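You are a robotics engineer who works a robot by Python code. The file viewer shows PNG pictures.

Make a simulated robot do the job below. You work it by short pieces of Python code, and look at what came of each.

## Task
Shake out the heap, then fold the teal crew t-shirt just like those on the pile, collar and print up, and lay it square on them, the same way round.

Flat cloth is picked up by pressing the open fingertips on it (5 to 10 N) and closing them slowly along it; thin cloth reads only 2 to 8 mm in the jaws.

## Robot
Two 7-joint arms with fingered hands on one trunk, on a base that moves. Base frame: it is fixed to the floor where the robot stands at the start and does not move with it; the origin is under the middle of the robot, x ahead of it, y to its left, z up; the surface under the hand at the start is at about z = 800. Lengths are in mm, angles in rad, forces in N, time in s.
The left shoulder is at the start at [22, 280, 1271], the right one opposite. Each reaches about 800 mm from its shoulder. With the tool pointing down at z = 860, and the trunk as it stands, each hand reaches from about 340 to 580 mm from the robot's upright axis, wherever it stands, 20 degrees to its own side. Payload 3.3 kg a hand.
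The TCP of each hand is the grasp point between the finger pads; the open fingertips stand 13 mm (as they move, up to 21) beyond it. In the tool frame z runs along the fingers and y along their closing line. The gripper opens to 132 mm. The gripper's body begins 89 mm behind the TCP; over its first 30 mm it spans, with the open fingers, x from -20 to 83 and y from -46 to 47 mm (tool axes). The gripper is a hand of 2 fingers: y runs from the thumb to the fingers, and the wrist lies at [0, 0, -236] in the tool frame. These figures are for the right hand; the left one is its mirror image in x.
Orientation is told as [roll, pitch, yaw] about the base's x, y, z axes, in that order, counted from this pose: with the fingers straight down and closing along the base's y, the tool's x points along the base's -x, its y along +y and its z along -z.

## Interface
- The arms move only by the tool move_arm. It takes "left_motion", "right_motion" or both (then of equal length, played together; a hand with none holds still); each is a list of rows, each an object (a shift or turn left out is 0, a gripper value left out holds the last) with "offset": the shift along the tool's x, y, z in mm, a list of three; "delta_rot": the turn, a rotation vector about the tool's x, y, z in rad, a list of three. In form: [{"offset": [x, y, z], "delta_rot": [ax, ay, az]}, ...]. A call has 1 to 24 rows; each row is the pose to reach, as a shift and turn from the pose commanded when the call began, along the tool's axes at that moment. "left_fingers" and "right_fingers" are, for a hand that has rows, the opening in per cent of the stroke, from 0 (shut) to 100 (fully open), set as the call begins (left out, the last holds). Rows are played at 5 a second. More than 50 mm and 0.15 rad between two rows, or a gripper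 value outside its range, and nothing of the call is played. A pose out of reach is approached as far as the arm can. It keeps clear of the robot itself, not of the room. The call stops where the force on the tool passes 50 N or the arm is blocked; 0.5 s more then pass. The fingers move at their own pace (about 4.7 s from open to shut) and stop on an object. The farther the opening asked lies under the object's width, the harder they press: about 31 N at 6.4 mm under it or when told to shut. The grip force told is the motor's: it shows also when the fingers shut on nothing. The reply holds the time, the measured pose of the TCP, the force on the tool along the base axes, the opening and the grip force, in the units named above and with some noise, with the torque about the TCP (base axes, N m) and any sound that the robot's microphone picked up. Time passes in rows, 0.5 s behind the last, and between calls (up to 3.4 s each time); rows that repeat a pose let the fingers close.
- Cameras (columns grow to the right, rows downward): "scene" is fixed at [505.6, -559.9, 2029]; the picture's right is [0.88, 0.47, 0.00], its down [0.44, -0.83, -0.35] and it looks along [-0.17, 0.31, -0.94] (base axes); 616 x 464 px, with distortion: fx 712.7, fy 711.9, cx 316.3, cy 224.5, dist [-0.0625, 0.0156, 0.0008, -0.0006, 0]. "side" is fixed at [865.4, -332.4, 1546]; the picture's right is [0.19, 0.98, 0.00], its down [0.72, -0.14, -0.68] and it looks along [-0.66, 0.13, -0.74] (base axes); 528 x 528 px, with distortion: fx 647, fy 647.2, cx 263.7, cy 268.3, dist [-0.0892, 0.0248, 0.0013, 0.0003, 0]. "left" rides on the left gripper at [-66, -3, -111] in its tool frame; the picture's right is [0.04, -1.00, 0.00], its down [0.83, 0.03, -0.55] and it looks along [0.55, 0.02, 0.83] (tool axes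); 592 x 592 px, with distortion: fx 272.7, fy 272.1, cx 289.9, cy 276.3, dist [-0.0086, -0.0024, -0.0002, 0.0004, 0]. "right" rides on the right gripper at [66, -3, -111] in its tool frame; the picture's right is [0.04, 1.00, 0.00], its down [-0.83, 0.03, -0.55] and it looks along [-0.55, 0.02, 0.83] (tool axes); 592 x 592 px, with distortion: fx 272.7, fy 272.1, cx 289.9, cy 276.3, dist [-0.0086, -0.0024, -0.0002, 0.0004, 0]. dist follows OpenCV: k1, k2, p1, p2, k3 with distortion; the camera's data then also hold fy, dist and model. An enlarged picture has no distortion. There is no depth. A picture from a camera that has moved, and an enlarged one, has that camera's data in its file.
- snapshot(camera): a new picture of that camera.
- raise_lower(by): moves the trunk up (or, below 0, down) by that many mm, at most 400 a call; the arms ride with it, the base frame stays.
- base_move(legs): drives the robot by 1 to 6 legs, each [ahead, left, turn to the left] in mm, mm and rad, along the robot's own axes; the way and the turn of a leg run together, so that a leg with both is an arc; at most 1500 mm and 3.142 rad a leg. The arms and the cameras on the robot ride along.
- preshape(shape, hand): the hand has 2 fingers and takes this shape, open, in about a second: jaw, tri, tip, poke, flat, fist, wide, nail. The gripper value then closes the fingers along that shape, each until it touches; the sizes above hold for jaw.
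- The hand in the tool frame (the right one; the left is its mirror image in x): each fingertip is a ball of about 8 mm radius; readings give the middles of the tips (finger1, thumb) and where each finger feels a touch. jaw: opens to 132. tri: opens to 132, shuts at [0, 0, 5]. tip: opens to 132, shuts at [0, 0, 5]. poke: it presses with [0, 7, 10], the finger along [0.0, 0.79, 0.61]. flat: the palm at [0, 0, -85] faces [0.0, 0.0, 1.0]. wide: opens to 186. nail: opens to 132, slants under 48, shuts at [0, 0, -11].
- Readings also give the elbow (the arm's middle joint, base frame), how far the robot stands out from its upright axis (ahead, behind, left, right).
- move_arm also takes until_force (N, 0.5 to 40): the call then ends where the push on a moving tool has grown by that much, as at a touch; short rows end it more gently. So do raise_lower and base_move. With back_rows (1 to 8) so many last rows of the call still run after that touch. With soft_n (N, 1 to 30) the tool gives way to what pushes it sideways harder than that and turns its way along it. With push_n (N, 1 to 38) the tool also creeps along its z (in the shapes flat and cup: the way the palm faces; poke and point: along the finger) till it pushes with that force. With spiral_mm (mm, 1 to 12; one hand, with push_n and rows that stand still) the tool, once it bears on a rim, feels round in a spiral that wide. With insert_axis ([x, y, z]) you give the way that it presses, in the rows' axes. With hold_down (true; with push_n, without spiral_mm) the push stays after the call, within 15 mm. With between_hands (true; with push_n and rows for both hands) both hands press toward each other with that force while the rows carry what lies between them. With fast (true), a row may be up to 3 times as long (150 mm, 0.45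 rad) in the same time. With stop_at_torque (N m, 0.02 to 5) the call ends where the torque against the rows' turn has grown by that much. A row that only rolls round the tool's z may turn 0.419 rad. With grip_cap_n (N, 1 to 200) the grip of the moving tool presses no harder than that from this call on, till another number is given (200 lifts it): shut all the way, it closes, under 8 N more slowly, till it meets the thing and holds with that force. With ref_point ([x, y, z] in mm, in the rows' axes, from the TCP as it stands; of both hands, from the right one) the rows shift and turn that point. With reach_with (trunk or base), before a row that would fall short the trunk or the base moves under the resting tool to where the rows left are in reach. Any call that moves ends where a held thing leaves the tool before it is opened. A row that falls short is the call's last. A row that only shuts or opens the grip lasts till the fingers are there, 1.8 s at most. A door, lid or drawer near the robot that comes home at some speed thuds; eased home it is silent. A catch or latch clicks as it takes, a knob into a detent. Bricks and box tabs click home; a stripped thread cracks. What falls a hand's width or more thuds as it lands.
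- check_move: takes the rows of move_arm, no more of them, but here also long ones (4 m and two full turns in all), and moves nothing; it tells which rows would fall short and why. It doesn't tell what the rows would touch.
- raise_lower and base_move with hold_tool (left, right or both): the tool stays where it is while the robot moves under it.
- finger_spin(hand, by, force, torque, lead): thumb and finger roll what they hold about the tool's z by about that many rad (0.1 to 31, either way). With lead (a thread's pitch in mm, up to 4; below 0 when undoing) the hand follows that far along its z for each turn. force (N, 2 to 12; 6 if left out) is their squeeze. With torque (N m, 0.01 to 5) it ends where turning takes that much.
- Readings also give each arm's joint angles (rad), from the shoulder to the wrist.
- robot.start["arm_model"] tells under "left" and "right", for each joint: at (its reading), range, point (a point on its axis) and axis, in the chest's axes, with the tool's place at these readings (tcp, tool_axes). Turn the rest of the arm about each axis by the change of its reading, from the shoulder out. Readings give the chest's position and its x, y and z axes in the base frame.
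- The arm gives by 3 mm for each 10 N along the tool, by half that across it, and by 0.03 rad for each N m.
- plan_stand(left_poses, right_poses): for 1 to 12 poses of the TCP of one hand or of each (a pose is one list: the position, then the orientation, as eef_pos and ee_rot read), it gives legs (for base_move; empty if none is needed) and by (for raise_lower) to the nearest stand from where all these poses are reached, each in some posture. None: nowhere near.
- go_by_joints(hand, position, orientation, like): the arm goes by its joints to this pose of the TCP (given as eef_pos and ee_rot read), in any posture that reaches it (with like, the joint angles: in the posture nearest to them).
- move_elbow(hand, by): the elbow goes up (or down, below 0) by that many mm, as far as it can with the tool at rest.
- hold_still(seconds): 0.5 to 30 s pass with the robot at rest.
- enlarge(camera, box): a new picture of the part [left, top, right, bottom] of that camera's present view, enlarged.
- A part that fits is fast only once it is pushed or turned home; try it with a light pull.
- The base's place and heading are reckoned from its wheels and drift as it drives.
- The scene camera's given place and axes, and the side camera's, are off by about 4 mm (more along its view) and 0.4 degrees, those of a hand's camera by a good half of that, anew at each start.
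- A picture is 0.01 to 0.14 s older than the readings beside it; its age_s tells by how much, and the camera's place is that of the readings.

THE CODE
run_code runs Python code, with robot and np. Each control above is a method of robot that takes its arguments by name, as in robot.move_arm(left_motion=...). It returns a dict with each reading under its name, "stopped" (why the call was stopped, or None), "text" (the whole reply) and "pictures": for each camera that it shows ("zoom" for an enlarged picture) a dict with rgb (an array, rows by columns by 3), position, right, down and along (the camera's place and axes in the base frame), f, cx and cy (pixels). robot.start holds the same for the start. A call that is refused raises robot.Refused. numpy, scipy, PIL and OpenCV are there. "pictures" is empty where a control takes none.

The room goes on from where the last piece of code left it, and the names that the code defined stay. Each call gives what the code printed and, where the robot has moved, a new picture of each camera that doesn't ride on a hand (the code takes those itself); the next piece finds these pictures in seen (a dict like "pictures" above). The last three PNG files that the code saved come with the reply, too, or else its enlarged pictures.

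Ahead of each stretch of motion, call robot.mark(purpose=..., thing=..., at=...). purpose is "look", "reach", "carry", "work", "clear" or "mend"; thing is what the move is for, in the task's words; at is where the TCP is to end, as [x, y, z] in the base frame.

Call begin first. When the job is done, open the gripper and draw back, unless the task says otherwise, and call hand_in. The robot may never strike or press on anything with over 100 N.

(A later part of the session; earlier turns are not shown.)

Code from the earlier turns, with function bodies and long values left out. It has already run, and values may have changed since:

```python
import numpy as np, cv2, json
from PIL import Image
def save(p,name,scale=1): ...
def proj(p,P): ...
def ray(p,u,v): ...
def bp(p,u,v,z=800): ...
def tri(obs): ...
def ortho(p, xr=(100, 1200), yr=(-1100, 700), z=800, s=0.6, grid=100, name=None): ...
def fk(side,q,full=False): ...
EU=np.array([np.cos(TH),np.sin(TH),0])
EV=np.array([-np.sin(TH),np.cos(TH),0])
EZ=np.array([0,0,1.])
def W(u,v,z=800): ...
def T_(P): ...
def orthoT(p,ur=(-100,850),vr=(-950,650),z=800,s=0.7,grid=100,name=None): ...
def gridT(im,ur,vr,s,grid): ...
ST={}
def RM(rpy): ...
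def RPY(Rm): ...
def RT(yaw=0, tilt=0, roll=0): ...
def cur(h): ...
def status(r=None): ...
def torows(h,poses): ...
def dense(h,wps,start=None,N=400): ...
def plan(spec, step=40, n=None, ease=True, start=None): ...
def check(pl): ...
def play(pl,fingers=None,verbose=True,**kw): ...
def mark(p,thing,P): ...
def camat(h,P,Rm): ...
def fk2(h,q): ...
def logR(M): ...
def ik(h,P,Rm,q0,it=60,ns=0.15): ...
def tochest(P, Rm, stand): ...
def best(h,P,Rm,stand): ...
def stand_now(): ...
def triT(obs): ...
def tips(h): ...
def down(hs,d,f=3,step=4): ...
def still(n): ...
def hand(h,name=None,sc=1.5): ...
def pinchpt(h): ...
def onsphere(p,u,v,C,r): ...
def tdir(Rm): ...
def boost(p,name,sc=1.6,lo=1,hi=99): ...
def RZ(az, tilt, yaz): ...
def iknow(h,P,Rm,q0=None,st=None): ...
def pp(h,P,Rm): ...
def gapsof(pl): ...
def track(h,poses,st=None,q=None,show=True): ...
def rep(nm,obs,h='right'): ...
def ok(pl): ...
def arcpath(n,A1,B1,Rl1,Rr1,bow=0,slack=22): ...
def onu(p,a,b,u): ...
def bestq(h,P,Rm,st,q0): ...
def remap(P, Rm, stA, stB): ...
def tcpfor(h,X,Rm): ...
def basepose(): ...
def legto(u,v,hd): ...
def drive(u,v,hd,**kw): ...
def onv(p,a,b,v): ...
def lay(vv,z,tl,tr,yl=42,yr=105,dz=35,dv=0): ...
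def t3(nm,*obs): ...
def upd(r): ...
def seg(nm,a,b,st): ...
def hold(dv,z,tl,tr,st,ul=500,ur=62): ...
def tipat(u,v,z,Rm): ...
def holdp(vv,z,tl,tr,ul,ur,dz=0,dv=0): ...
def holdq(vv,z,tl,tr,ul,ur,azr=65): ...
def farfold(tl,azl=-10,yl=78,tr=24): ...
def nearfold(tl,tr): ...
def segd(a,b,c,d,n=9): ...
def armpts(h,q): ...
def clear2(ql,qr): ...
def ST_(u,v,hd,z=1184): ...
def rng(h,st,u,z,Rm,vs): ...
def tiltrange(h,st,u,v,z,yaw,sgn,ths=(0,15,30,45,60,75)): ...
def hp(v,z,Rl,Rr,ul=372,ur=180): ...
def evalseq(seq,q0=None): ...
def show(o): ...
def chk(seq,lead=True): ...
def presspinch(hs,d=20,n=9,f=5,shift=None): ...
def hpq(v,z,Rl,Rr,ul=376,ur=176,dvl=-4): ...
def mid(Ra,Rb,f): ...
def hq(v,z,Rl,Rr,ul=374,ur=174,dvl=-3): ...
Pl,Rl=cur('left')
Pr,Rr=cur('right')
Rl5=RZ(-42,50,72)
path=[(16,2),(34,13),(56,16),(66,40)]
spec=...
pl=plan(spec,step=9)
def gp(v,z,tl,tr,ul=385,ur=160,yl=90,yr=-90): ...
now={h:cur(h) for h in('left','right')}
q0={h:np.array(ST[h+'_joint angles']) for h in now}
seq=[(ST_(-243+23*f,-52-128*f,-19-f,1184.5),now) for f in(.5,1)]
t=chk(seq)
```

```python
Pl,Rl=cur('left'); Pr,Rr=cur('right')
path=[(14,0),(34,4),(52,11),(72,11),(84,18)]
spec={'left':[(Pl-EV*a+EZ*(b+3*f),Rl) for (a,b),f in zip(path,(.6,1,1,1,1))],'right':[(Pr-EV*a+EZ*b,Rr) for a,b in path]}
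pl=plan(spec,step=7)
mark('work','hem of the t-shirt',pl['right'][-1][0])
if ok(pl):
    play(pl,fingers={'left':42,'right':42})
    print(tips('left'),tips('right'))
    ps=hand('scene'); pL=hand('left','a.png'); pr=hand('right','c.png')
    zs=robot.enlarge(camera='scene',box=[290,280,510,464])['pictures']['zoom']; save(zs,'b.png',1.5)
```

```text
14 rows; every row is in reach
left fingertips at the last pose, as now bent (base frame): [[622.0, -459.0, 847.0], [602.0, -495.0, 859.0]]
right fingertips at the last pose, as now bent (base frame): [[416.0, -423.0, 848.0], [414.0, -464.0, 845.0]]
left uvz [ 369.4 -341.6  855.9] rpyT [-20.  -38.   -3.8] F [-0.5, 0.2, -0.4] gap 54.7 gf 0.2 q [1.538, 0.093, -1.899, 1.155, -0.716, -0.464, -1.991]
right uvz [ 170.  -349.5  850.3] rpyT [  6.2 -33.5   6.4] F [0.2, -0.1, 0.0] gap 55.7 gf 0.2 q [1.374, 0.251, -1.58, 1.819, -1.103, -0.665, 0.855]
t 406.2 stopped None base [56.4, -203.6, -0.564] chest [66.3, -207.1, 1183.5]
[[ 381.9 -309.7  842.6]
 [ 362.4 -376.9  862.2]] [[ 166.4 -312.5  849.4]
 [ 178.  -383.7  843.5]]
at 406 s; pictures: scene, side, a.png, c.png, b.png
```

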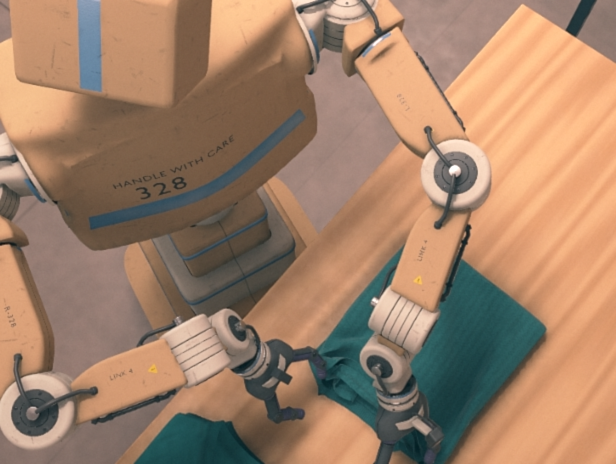

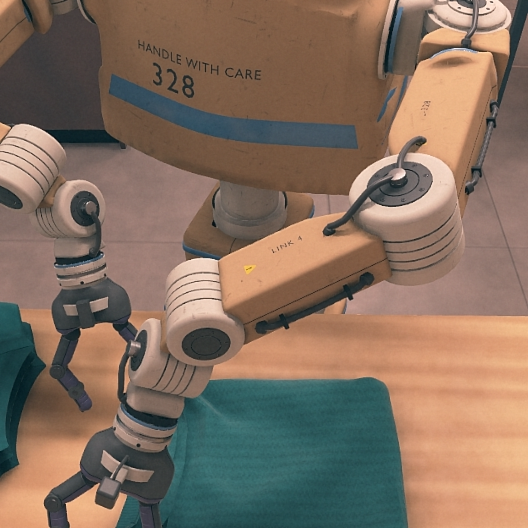

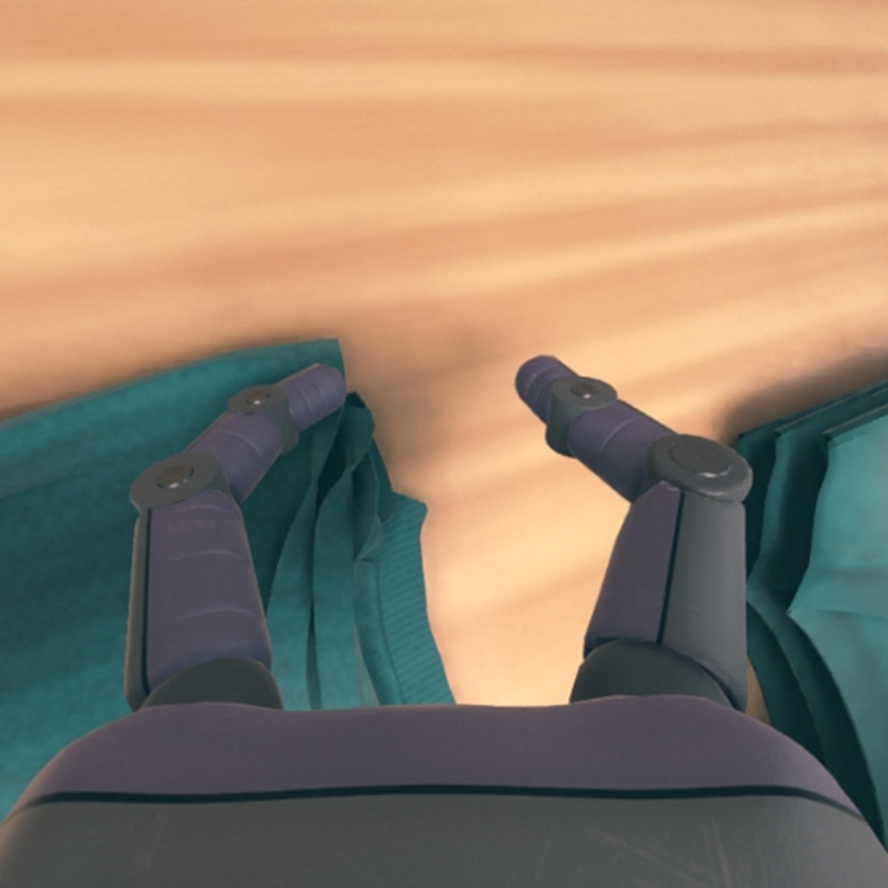

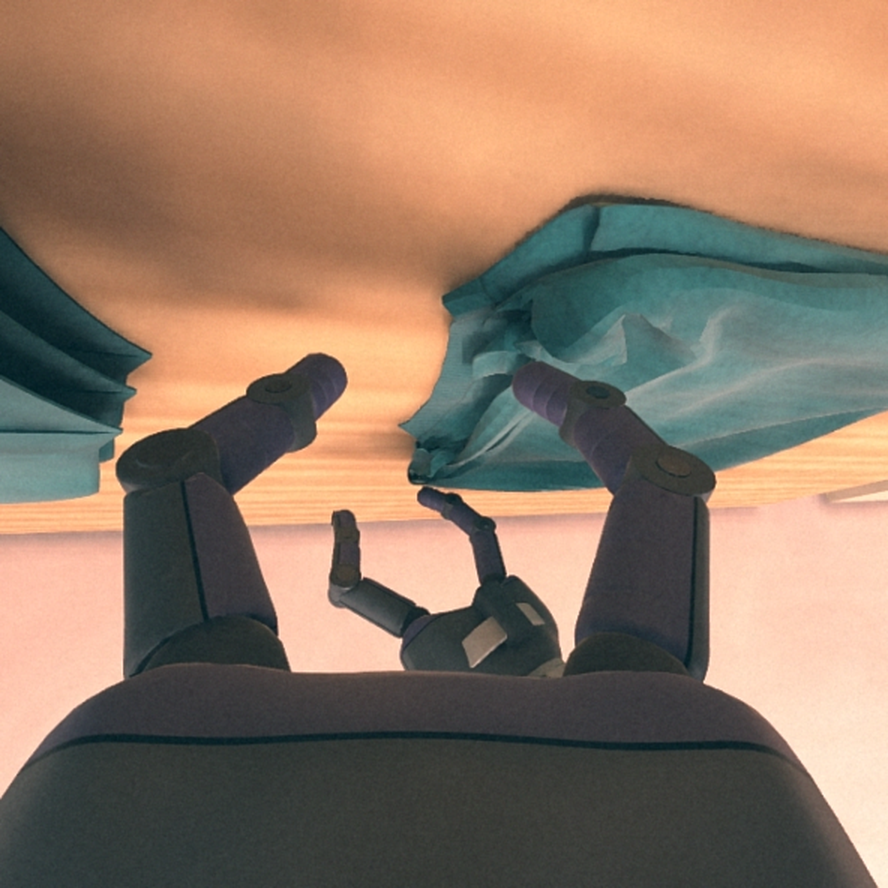

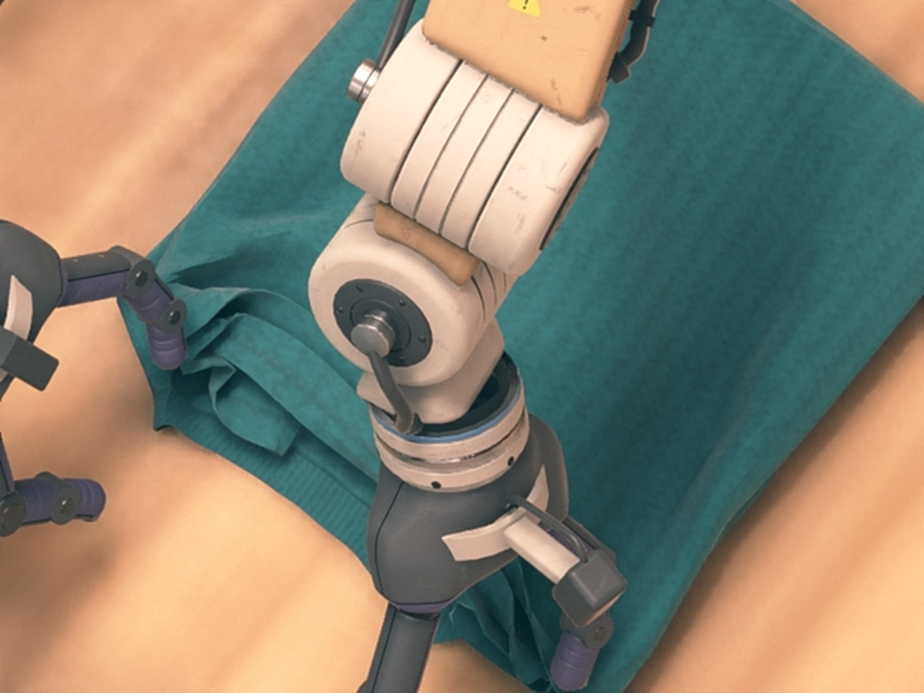

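```python
G=ST_(-198,-362,-20,1184)
seq=[(G,gp(-294,z,22,56)) for z in(900,812)]
q0={h:np.array(ST[h+'_joint angles']) for h in('left','right')}
o,qg=evalseq(seq); print(show(o),qg)
stN=stand_now(); pre={h:remap(*p,G,stN) for h,p in gp(-294,895,22,56).items()}
print({h:T_(p[0]).round(0) for h,p in pre.items()})
Pl,Rl=cur('left'); Pr,Rr=cur('right')
spec={'left':[(Pl+EZ*45+EV*30,mid(Rl,pre['left'][1],.18)),pre['left']],'right':[(Pr+EZ*45+EV*30,mid(Rr,pre['right'][1],.18)),pre['right']]}
pl=plan(spec,step=40); ok(pl)
print(show(evalseq([(stN,{h:pl[h][i] for h in pl}) for i in range(0,len(pl['left']),2)],q0)[0]))
# release side
def rp(v,z,tl,tr,ul=280,ur=55): return gp(v,z,tl,tr,ul,ur)
for hd,bu,dv in((-20,-260,-250),(-25,-250,-270),(-30,-240,-280),(-35,-240,-300),(-25,-220,-280),(-30,-200,-300)):
    st=ST_(bu,-520-dv,hd,1184)
    print(hd,bu,dv,show(evalseq([(st,rp(-520,868,-tl,-tr)) for tl,tr in((50,15),(60,25),(70,35),(75,45))])[0]))
```

```text
[0.12|0.35|87] [0.28|0.28|92] {'left': array([ 1.12392162, -0.08952966, -0.35678872,  0.39979566, -0.28219654, -1.72436259, -2.3015624 ]), 'right': array([ 1.10287306, -0.12448737, -1.61315977,  0.98900544, -0.6883145 ,  0.37004908,  2.28715334])}
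{'left': array([ 356., -126.,  899.]), 'right': array([ 131., -125.,  897.])}
19 rows; every row is in reach
left fingertips at the last pose, as now bent (base frame): [[606.0, -251.0, 895.0], [676.0, -266.0, 895.0]]
right fingertips at the last pose, as now bent (base frame): [[455.0, -219.0, 894.0], [384.0, -205.0, 895.0]]
[0.51|0.55|80] [0.41|0.52|58] [0.33|0.48|41] [0.26|0.44|32] [0.18|0.41|32] [0.07|0.39|38] [0.15|0.37|41] [0.15|0.37|37] [0.15|0.36|43] [0.13|0.35|88]
-20 -260 -250 [0.34|0.13|132] [0.44|0.09|132] [0.45|E16|135] [0.39|E71|145]
-25 -250 -270 [0.50|0.22|132] [0.59|0.09|132] [0.61|E20|140] [0.60|E74|156]
-30 -240 -280 [0.67|0.21|132] [0.75|0.04|132] [0.77|E57|159] [0.76|E73|68]
-35 -240 -300 [0.77|0.15|132] [0.84|0.00|132] [0.86|E67|168] [0.84|E62|89]
-25 -220 -280 [0.53|0.13|132] [0.62|0.05|132] [0.64|E2|133] [0.63|E59|147]
-30 -200 -300 [0.64|0.20|132] [0.72|0.11|132] [0.75|0.00|133] [0.74|E57|147]
at 406 s; pictures: scene, side
```

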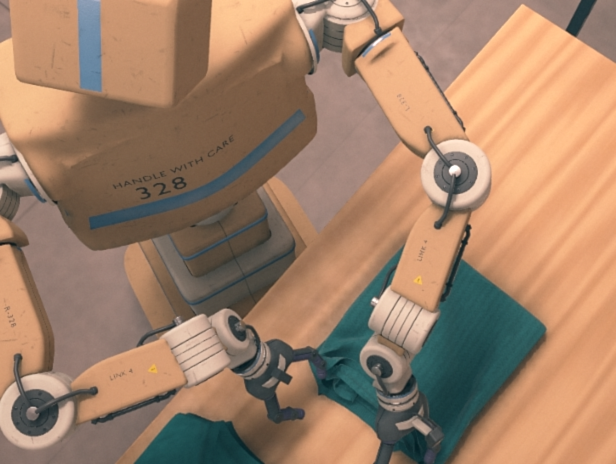

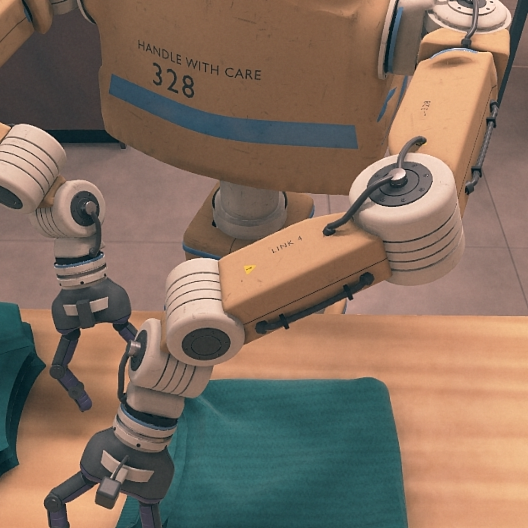

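```python
mark('reach','shoulder corners of the folded t-shirt',gp(-294,895,22,56)['right'][0])
play(pl,fingers={'left':38,'right':38})
ps=hand('scene'); c=orthoT(ps,(50,480),(-450,150),812,1.5,50,'c.png')
if ST['stopped'] is None:
    drive(-198,-362,-20); status()
    pL=hand('left','a.png'); pr=hand('right','b.png')
```

```text
left uvz [ 356.6 -125.1  899.1] rpyT [ -0.1 -21.7  89.4] F [-0.3, -0.3, -0.7] gap 50.2 gf 0.1 q [1.384, -0.073, -0.115, 0.244, -0.935, -1.878, -1.773]
right uvz [ 129.6 -125.8  896.9] rpyT [ -0.3  55.9 -91. ] F [-0.2, 0.1, -0.5] gap 51.2 gf 0.1 q [1.101, -0.099, -1.168, 1.182, -1.084, 0.086, 2.262]
t 412.1 stopped None base [56.4, -203.6, -0.564] chest [67.0, -206.4, 1183.3]
base [-200. -362.  -20.] None
left uvz [ 384.4 -294.5  899.6] rpyT [ -0.  -21.9  89.9] F [-0.4, 0.0, -0.8] gap 50.2 gf 0.0 q [1.386, -0.075, -0.119, 0.243, -0.923, -1.88, -1.782]
right uvz [ 157.7 -297.5  896.3] rpyT [ -0.3  55.9 -90.4] F [-0.5, 0.1, -0.4] gap 51.2 gf 0.3 q [1.101, -0.099, -1.168, 1.18, -1.084, 0.086, 2.26]
t 414.0 stopped None base [47.9, -379.5, -0.553] chest [59.8, -382.7, 1183.3]
at 414 s; pictures: scene, side, c.png, a.png, b.png
```

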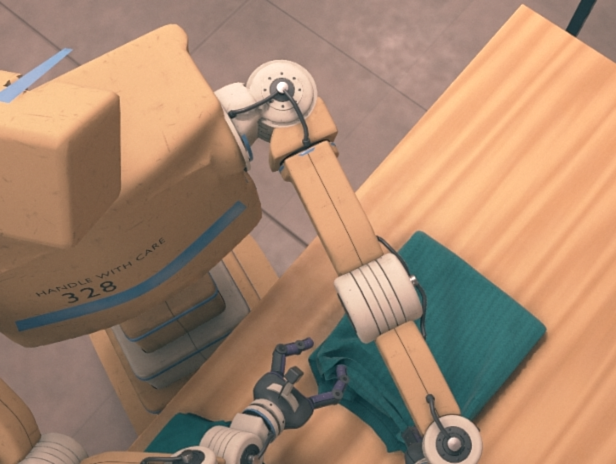

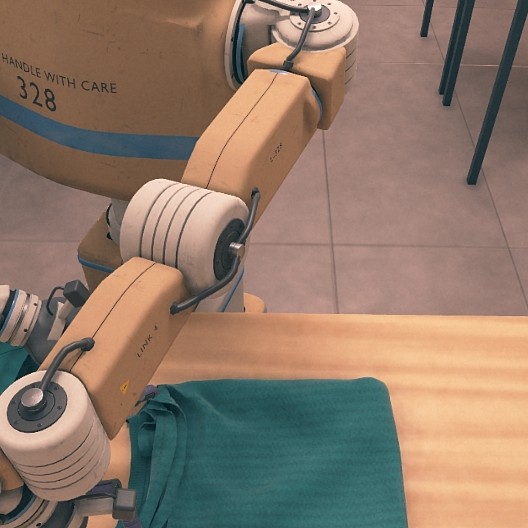

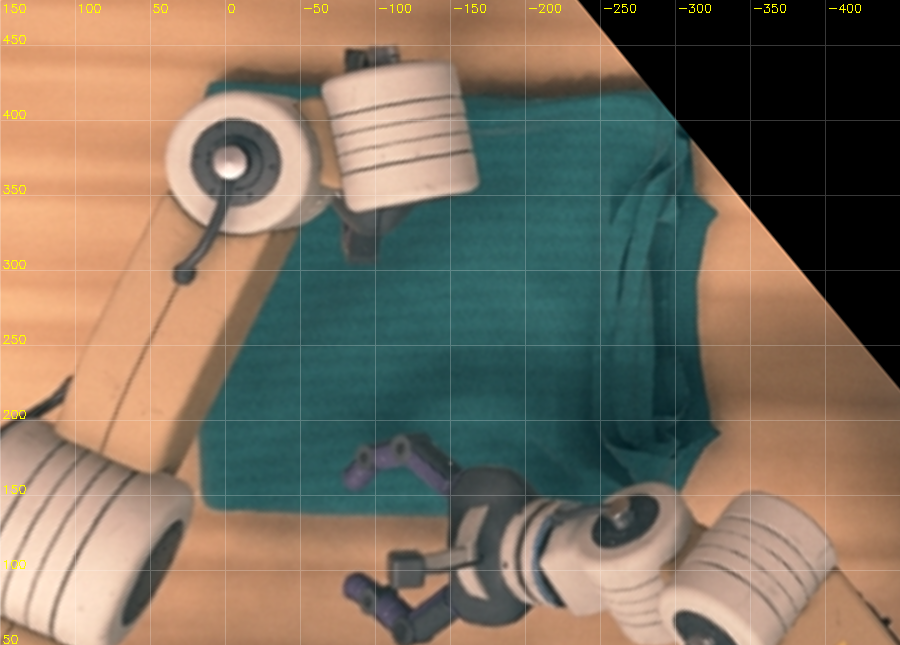

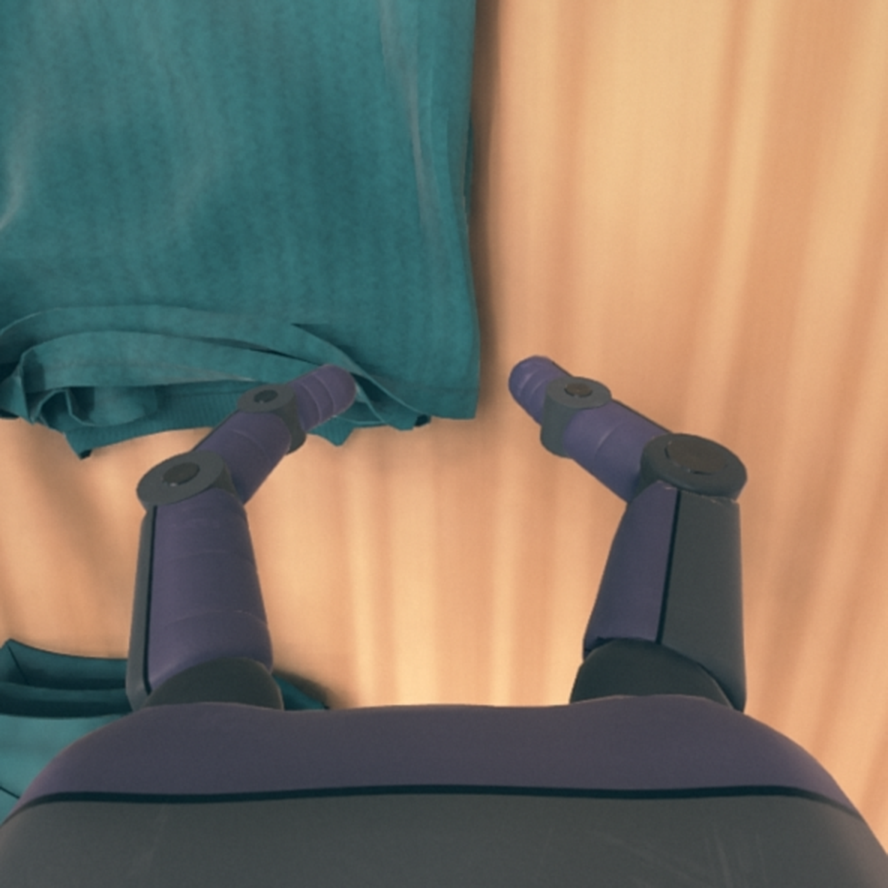

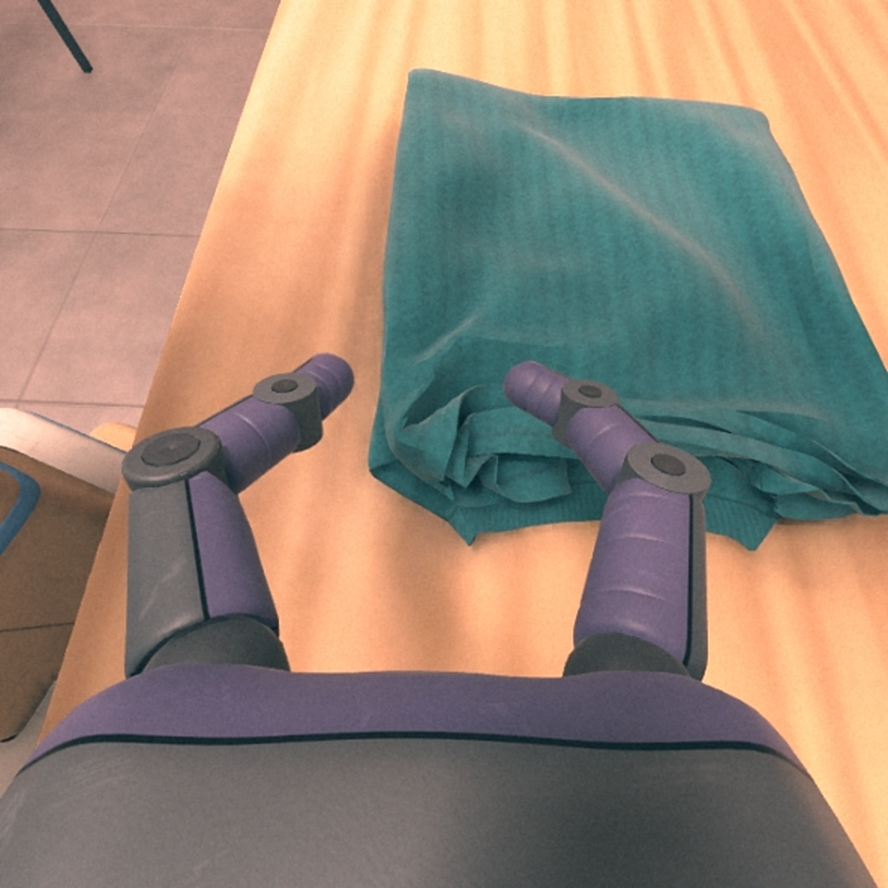

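```python
zl=robot.enlarge(camera='left',box=[130,150,370,340])['pictures']['zoom']; save(zl,'a.png',1.6)
zr=robot.enlarge(camera='right',box=[220,190,420,390])['pictures']['zoom']; save(zr,'b.png',1.6)
A=orthoT(pL,(100,450),(-380,-180),815,2.3,25); B=orthoT(pr,(100,450),(-380,-180),815,2.3,25)
Image.fromarray(np.hstack([A,B])).save('c.png')
def t5(nm,a,b): 
    X,res=tri([(pL,a[0]/1.5,a[1]/1.5),(pr,b[0]/1.5,b[1]/1.5)]); print(nm,T_(X).round(0),np.round(res,1))
t5('near neck',(84,457),(471,544)); t5('far neck',(338,445),(753,550))
print(T_(pL['position']),T_(pr['position']))
```

```text
near neck [ 179. -336.  807.] [1.5 1.5]
far neck [ 325. -336.  799.] [1.7 1.7]
[ 387.07068778 -274.63827761 1026.9       ] [ 155.08456284 -352.3266798  1012.1       ]
at 414 s; pictures: a.png, b.png, c.png
```

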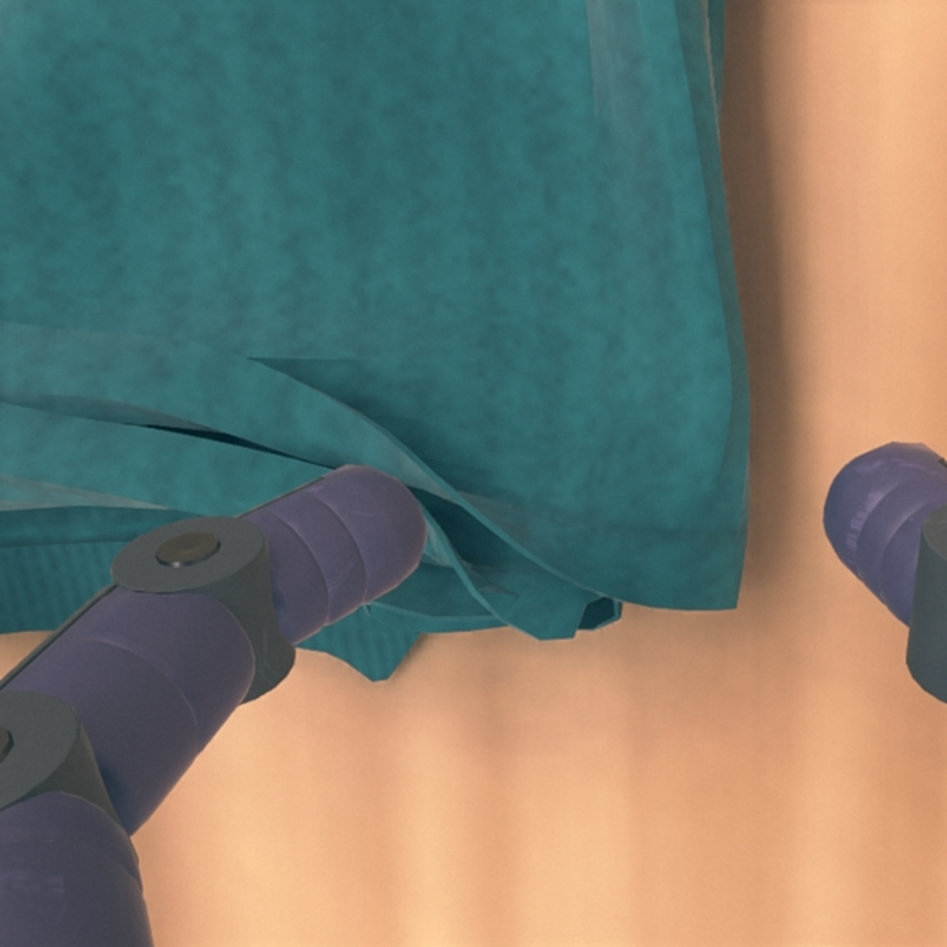

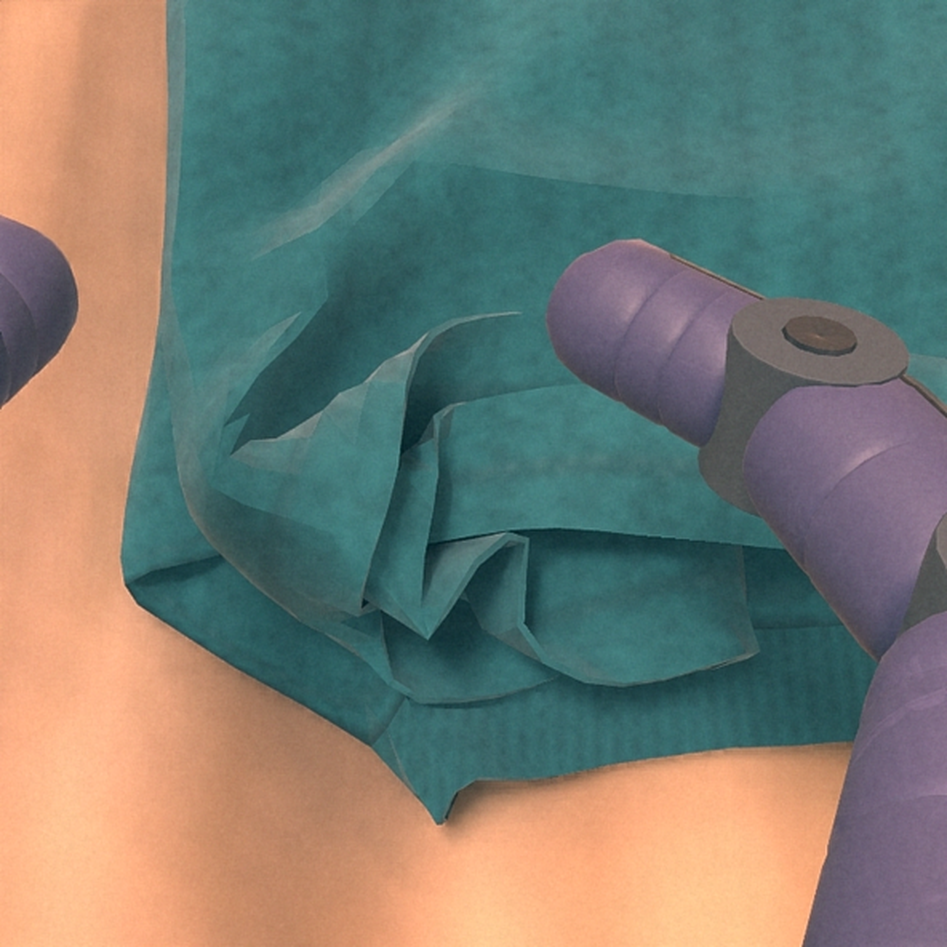

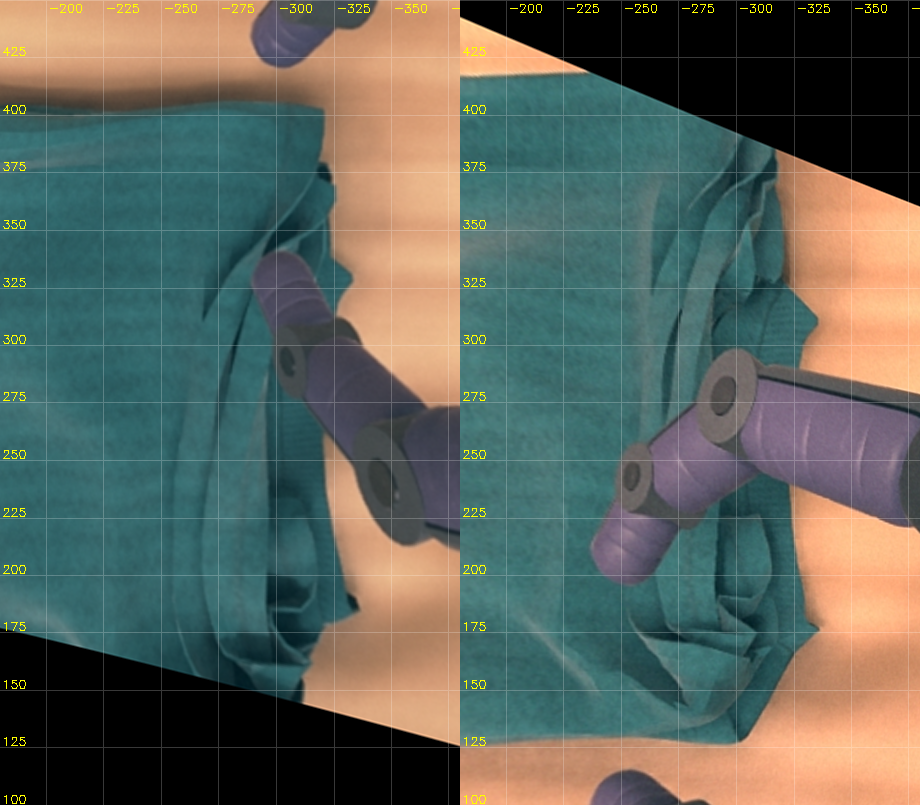

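```python
from scipy.ndimage import gaussian_filter, uniform_filter
def sweep(p1,p2,ur,vr,zs,s=1.0,win=21,dvs=(0,)):
    best_=None
    def hpf(im):
        g=im.astype(np.float32).mean(2); return gaussian_filter(g,0.8)-gaussian_filter(g,5), im.sum(2)>0
    res=[]
    for dv in dvs:
        S=[]
        for z in zs:
            a,ma=hpf(orthoT(p1,ur,vr,z,s,0)); b,mb=hpf(orthoT(p2,ur,(vr[0]+dv,vr[1]+dv),z,s,0))
            n=uniform_filter(a*b,win)/np.sqrt(uniform_filter(a*a,win)*uniform_filter(b*b,win)+1e-6); n[~(ma&mb)]=-1; S.append(n)
        S=np.array(S); m=S.max(0); res.append((m[m>-0.5].mean(),dv,np.array(zs)[S.argmax(0)],m))
    print([(dv,round(float(q),3)) for q,dv,_,_ in res]); return max(res,key=lambda r:r[0])
q,dv,Z,M=sweep(pL,pr,(130,430),(-350,-60),np.arange(796,860,1.5),1.0,25,(-4,-2,0,2,4))
us=np.arange(430,130,-1); vs_=np.arange(-60,-350,-1)
print('      ',' '.join('%5d'%v for v in vs_[10::25]))
for i in range(10,300,20): print('%5d '%us[i],' '.join(('%5d'%(Z[i,j]-800) if M[i,j]>0.45 else '    .') for j in range(10,290,25)))
zs=robot.enlarge(camera='side',box=[120,350,420,528])['pictures']['zoom']; save(zs,'a.png',1.7)
```

```text
[(-4, 0.357), (-2, 0.372), (0, 0.396), (2, 0.415), (4, 0.407)]
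         -70   -95  -120  -145  -170  -195  -220  -245  -270  -295  -320  -345
  420      .     .     .     3    15     .     .     .     .     .     .     .
  400      .     .     .     6    18    18    20     .     .     .     .     .
  380      .     .     .     .     .    45    42     .     .     .     .     .
  360      .     .     .     .    12    12    12    12     .    32     9    -2
  340      .     .     .     .     2    51    41    14    26     .     .    -4
  320      .     .     .     0     0    24    57    12    24     .    -2    -4
  300      .     .     .    14    26    26     .    11    26     .    26    32
  280      .     .     .    14     .     .     .     9    24     .     .     8
  260      .     .     .     .    18    17    18     .     .     .     .     .
  240      .     .     .     .    18    18    38     .     .     .     0    26
  220      .     .     .    17     8    20    20     .     .    18     3    29
  200      .     .     .     .     .    24    23     .    18    23    11     6
  180      .     .     .     .     .     .     .     .     .    20     3     6
  160      .     .     .     .     .     .     .     .     .    18     2     5
  140      .     .     .     .     .     .     .     .     .     .     .    -1
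at 414 s; pictures: a.png
```

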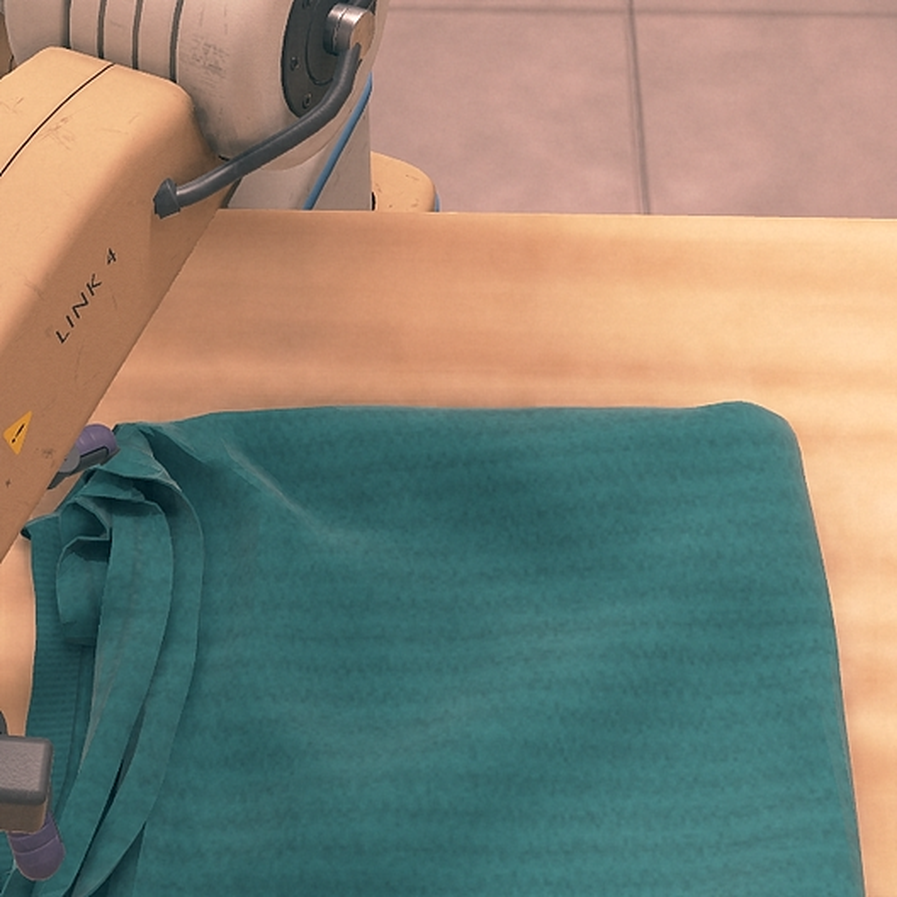

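```python
g=gp(-279,836,20,55,ul=378,ur=154)
pl=plan({h:[p] for h,p in g.items()},step=20)
mark('reach','shoulder corners of the folded t-shirt',g['right'][0])
if ok(pl):
    play(pl,fingers={'left':25,'right':25})
    print(tips('left'),tips('right'))
    zl=robot.enlarge(camera='left',box=[180,150,400,370])['pictures']['zoom']; save(zl,'a.png',1.4)
    zr=robot.enlarge(camera='right',box=[180,150,400,370])['pictures']['zoom']; save(zr,'b.png',1.4)
    def dots(z,h,zz,name,k=1.4):
        im=Image.fromarray(z['rgb']).resize((int(592*k),)*2,Image.LANCZOS); d=ImageDraw.Draw(im)
        for t in tips(h):
            x,y=proj(z,W(t[0],t[1],zz))*k; d.ellipse([x-5,y-5,x+5,y+5],outline=(255,0,0),width=2)
        im.save(name)
    from PIL import ImageDraw
    dots(zl,'left',815,'a.png'); dots(zr,'right',815,'b.png')
```

```text
5 rows; every row is in reach
left fingertips at the last pose, as now bent (base frame): [[599.0, -408.0, 836.0], [664.0, -422.0, 836.0]]
right fingertips at the last pose, as now bent (base frame): [[444.0, -376.0, 837.0], [378.0, -364.0, 837.0]]
left uvz [ 378.3 -279.7  841. ] rpyT [ -0.2 -20.1  90. ] F [-0.5, 0.2, -0.4] gap 33.3 gf 0.1 q [1.255, -0.026, -0.169, 0.314, -1.03, -1.772, -1.688]
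right uvz [ 154.2 -282.9  839.6] rpyT [  0.3  55.  -89.8] F [0.0, 0.0, -0.4] gap 32.6 gf 0.1 q [1.03, -0.159, -1.255, 1.019, -0.993, 0.101, 2.119]
t 416.2 stopped None base [47.8, -379.3, -0.553] chest [59.8, -381.8, 1183.3]
[[ 354.9 -278.2  835.9]
 [ 403.6 -278.2  835.9]] [[ 178.2 -279.3  836.6]
 [ 129.2 -279.1  836.4]]
at 416 s; pictures: scene, side, a.png, b.png
```

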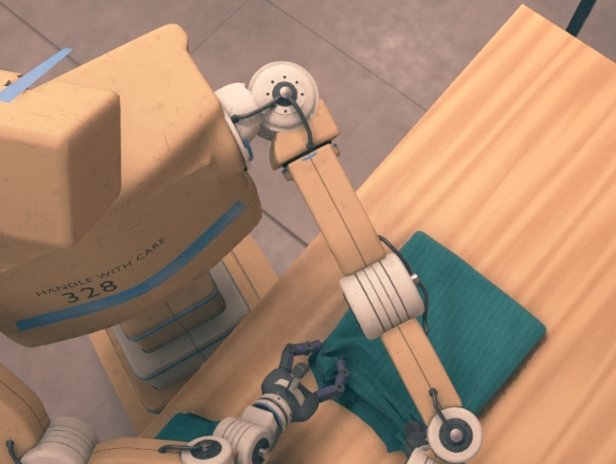

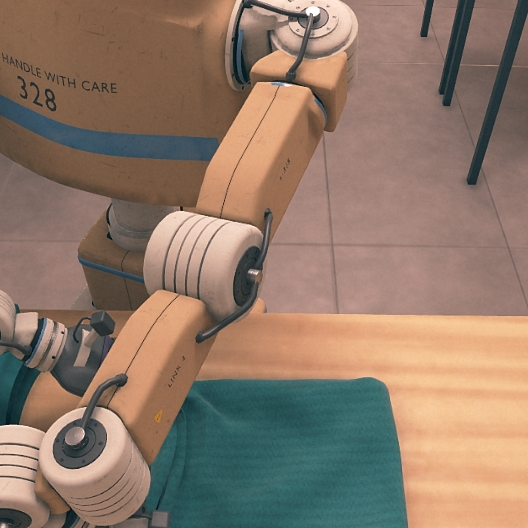

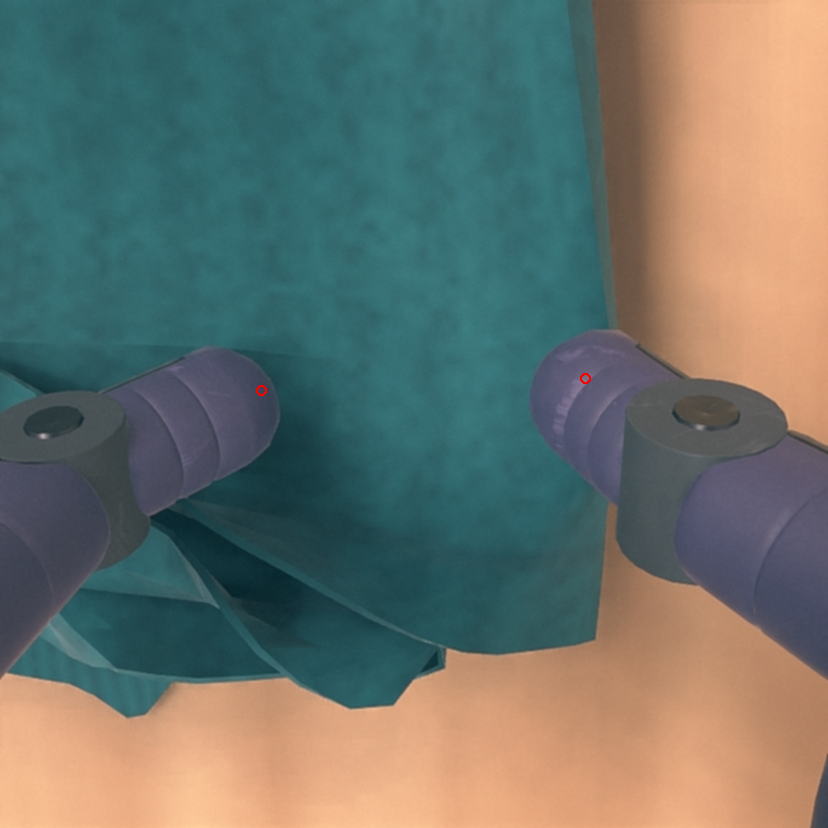

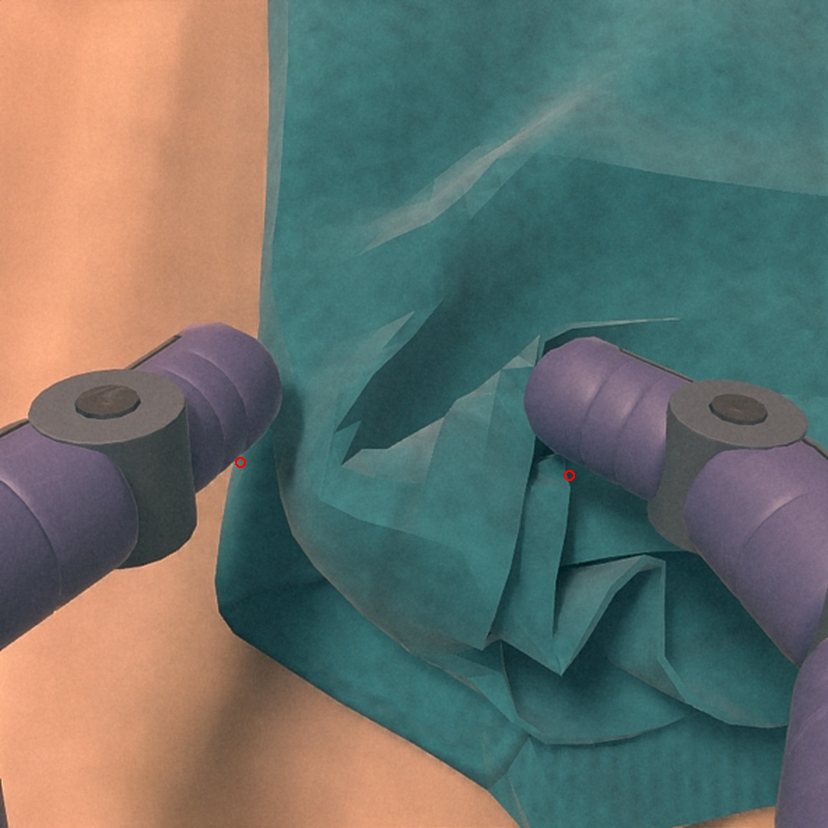

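```python
pl={}
for h,s in(('left',-EU*6-EV*3),('right',EU*4)):
    P,Rm=cur(h); pl[h]=[(P+s*min(1,(i+1)/2)-EZ*d,Rm) for i,d in enumerate((4,9,13,16,18.5,21,23,25,27))]
play(pl,until_force=3.5)
print(tips('left'),tips('right'))
```

```text
STOP stopped in row 8 (left hand): the force on the tool changed by as much as was asked; the commanded pose now lies on the row's line, as far along as the tool got
left uvz [ 371.8 -283.7  820.8] rpyT [ -0.1 -20.2  89.9] F [0.3, 0.6, 2.3] gap 33.6 gf 0.0 q [1.213, -0.033, -0.216, 0.332, -0.984, -1.728, -1.707]
right uvz [ 158.8 -283.1  819.7] rpyT [  0.4  55.1 -89.6] F [-0.3, 0.0, 1.2] gap 33.6 gf 0.0 q [1.023, -0.194, -1.29, 0.899, -0.965, 0.157, 2.047]
t 418.4 stopped stopped in row 8 (left hand): the force on the tool changed by as much as was asked; the commanded pose now lies on the row's line, as far along as the tool got base [47.8, -379.3, -0.553] chest [59.4, -381.6, 1183.3]
[[ 348.4 -282.1  815.8]
 [ 397.1 -282.2  815.7]] [[ 182.8 -279.5  816.7]
 [ 133.8 -279.3  816.5]]
at 418 s; pictures: scene, side
```

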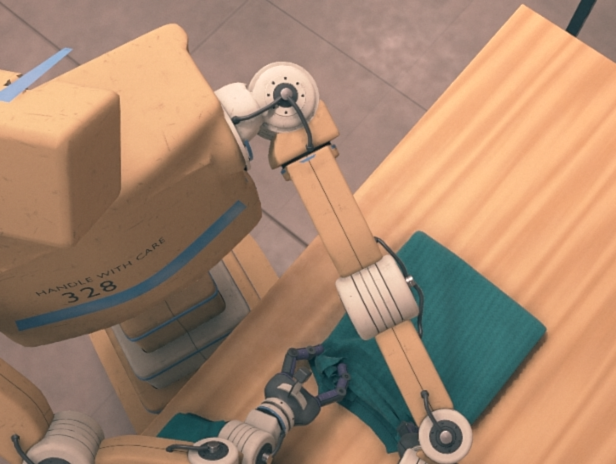

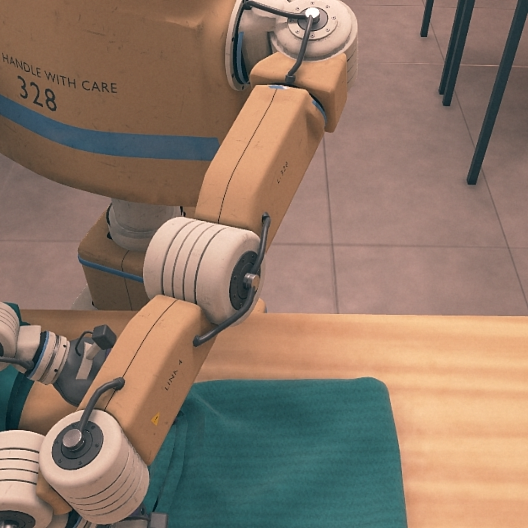

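```python
pl={}
for h,d in(('left',2.0),('right',3.0)):
    P,Rm=cur(h); pl[h]=[(P-EZ*d*f,Rm) for f in(.5,1,1)]
play(pl)
if max(ST['left_force'][2],ST['right_force'][2])<14:
    r=upd(robot.move_arm(left_motion=still(9),right_motion=still(9),left_fingers=0,right_fingers=0)); status()
print(tips('left'),tips('right'))
zl=robot.enlarge(camera='left',box=[180,150,400,370])['pictures']['zoom']; save(zl,'a.png',1.4)
zr=robot.enlarge(camera='right',box=[180,150,400,370])['pictures']['zoom']; save(zr,'b.png',1.4)
```

```text
left uvz [ 371.7 -283.9  820.5] rpyT [ -0.1 -20.2  89.9] F [0.6, 1.1, 4.1] gap 32.6 gf 0.0 q [1.211, -0.033, -0.22, 0.33, -0.974, -1.724, -1.716]
right uvz [ 159.  -282.7  817.9] rpyT [  0.7  55.3 -89.4] F [-0.6, -0.1, 4.6] gap 32.6 gf 0.1 q [1.021, -0.199, -1.293, 0.885, -0.96, 0.164, 2.037]
t 419.4 stopped None base [47.8, -379.3, -0.553] chest [58.8, -381.6, 1183.4]
left uvz [ 371.7 -284.   819.3] rpyT [ -0.1 -20.1  90. ] F [-1.0, 0.3, 2.7] gap 8.6 gf 31.1 q [1.21, -0.033, -0.222, 0.332, -0.976, -1.721, -1.712]
right uvz [ 159.3 -282.7  817.7] rpyT [  0.4  55.1 -89.8] F [0.7, 0.0, 3.6] gap 5.4 gf 30.4 q [1.023, -0.201, -1.295, 0.881, -0.962, 0.164, 2.04]
t 422.9 stopped None base [47.8, -379.3, -0.553] chest [59.1, -381.7, 1183.3]
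[[ 352.7 -283.4  816.7]
 [ 370.2 -283.2  817.4]] [[ 176.1 -279.   814.9]
 [ 159.1 -279.9  816.1]]
at 423 s; pictures: scene, side, a.png, b.png
```

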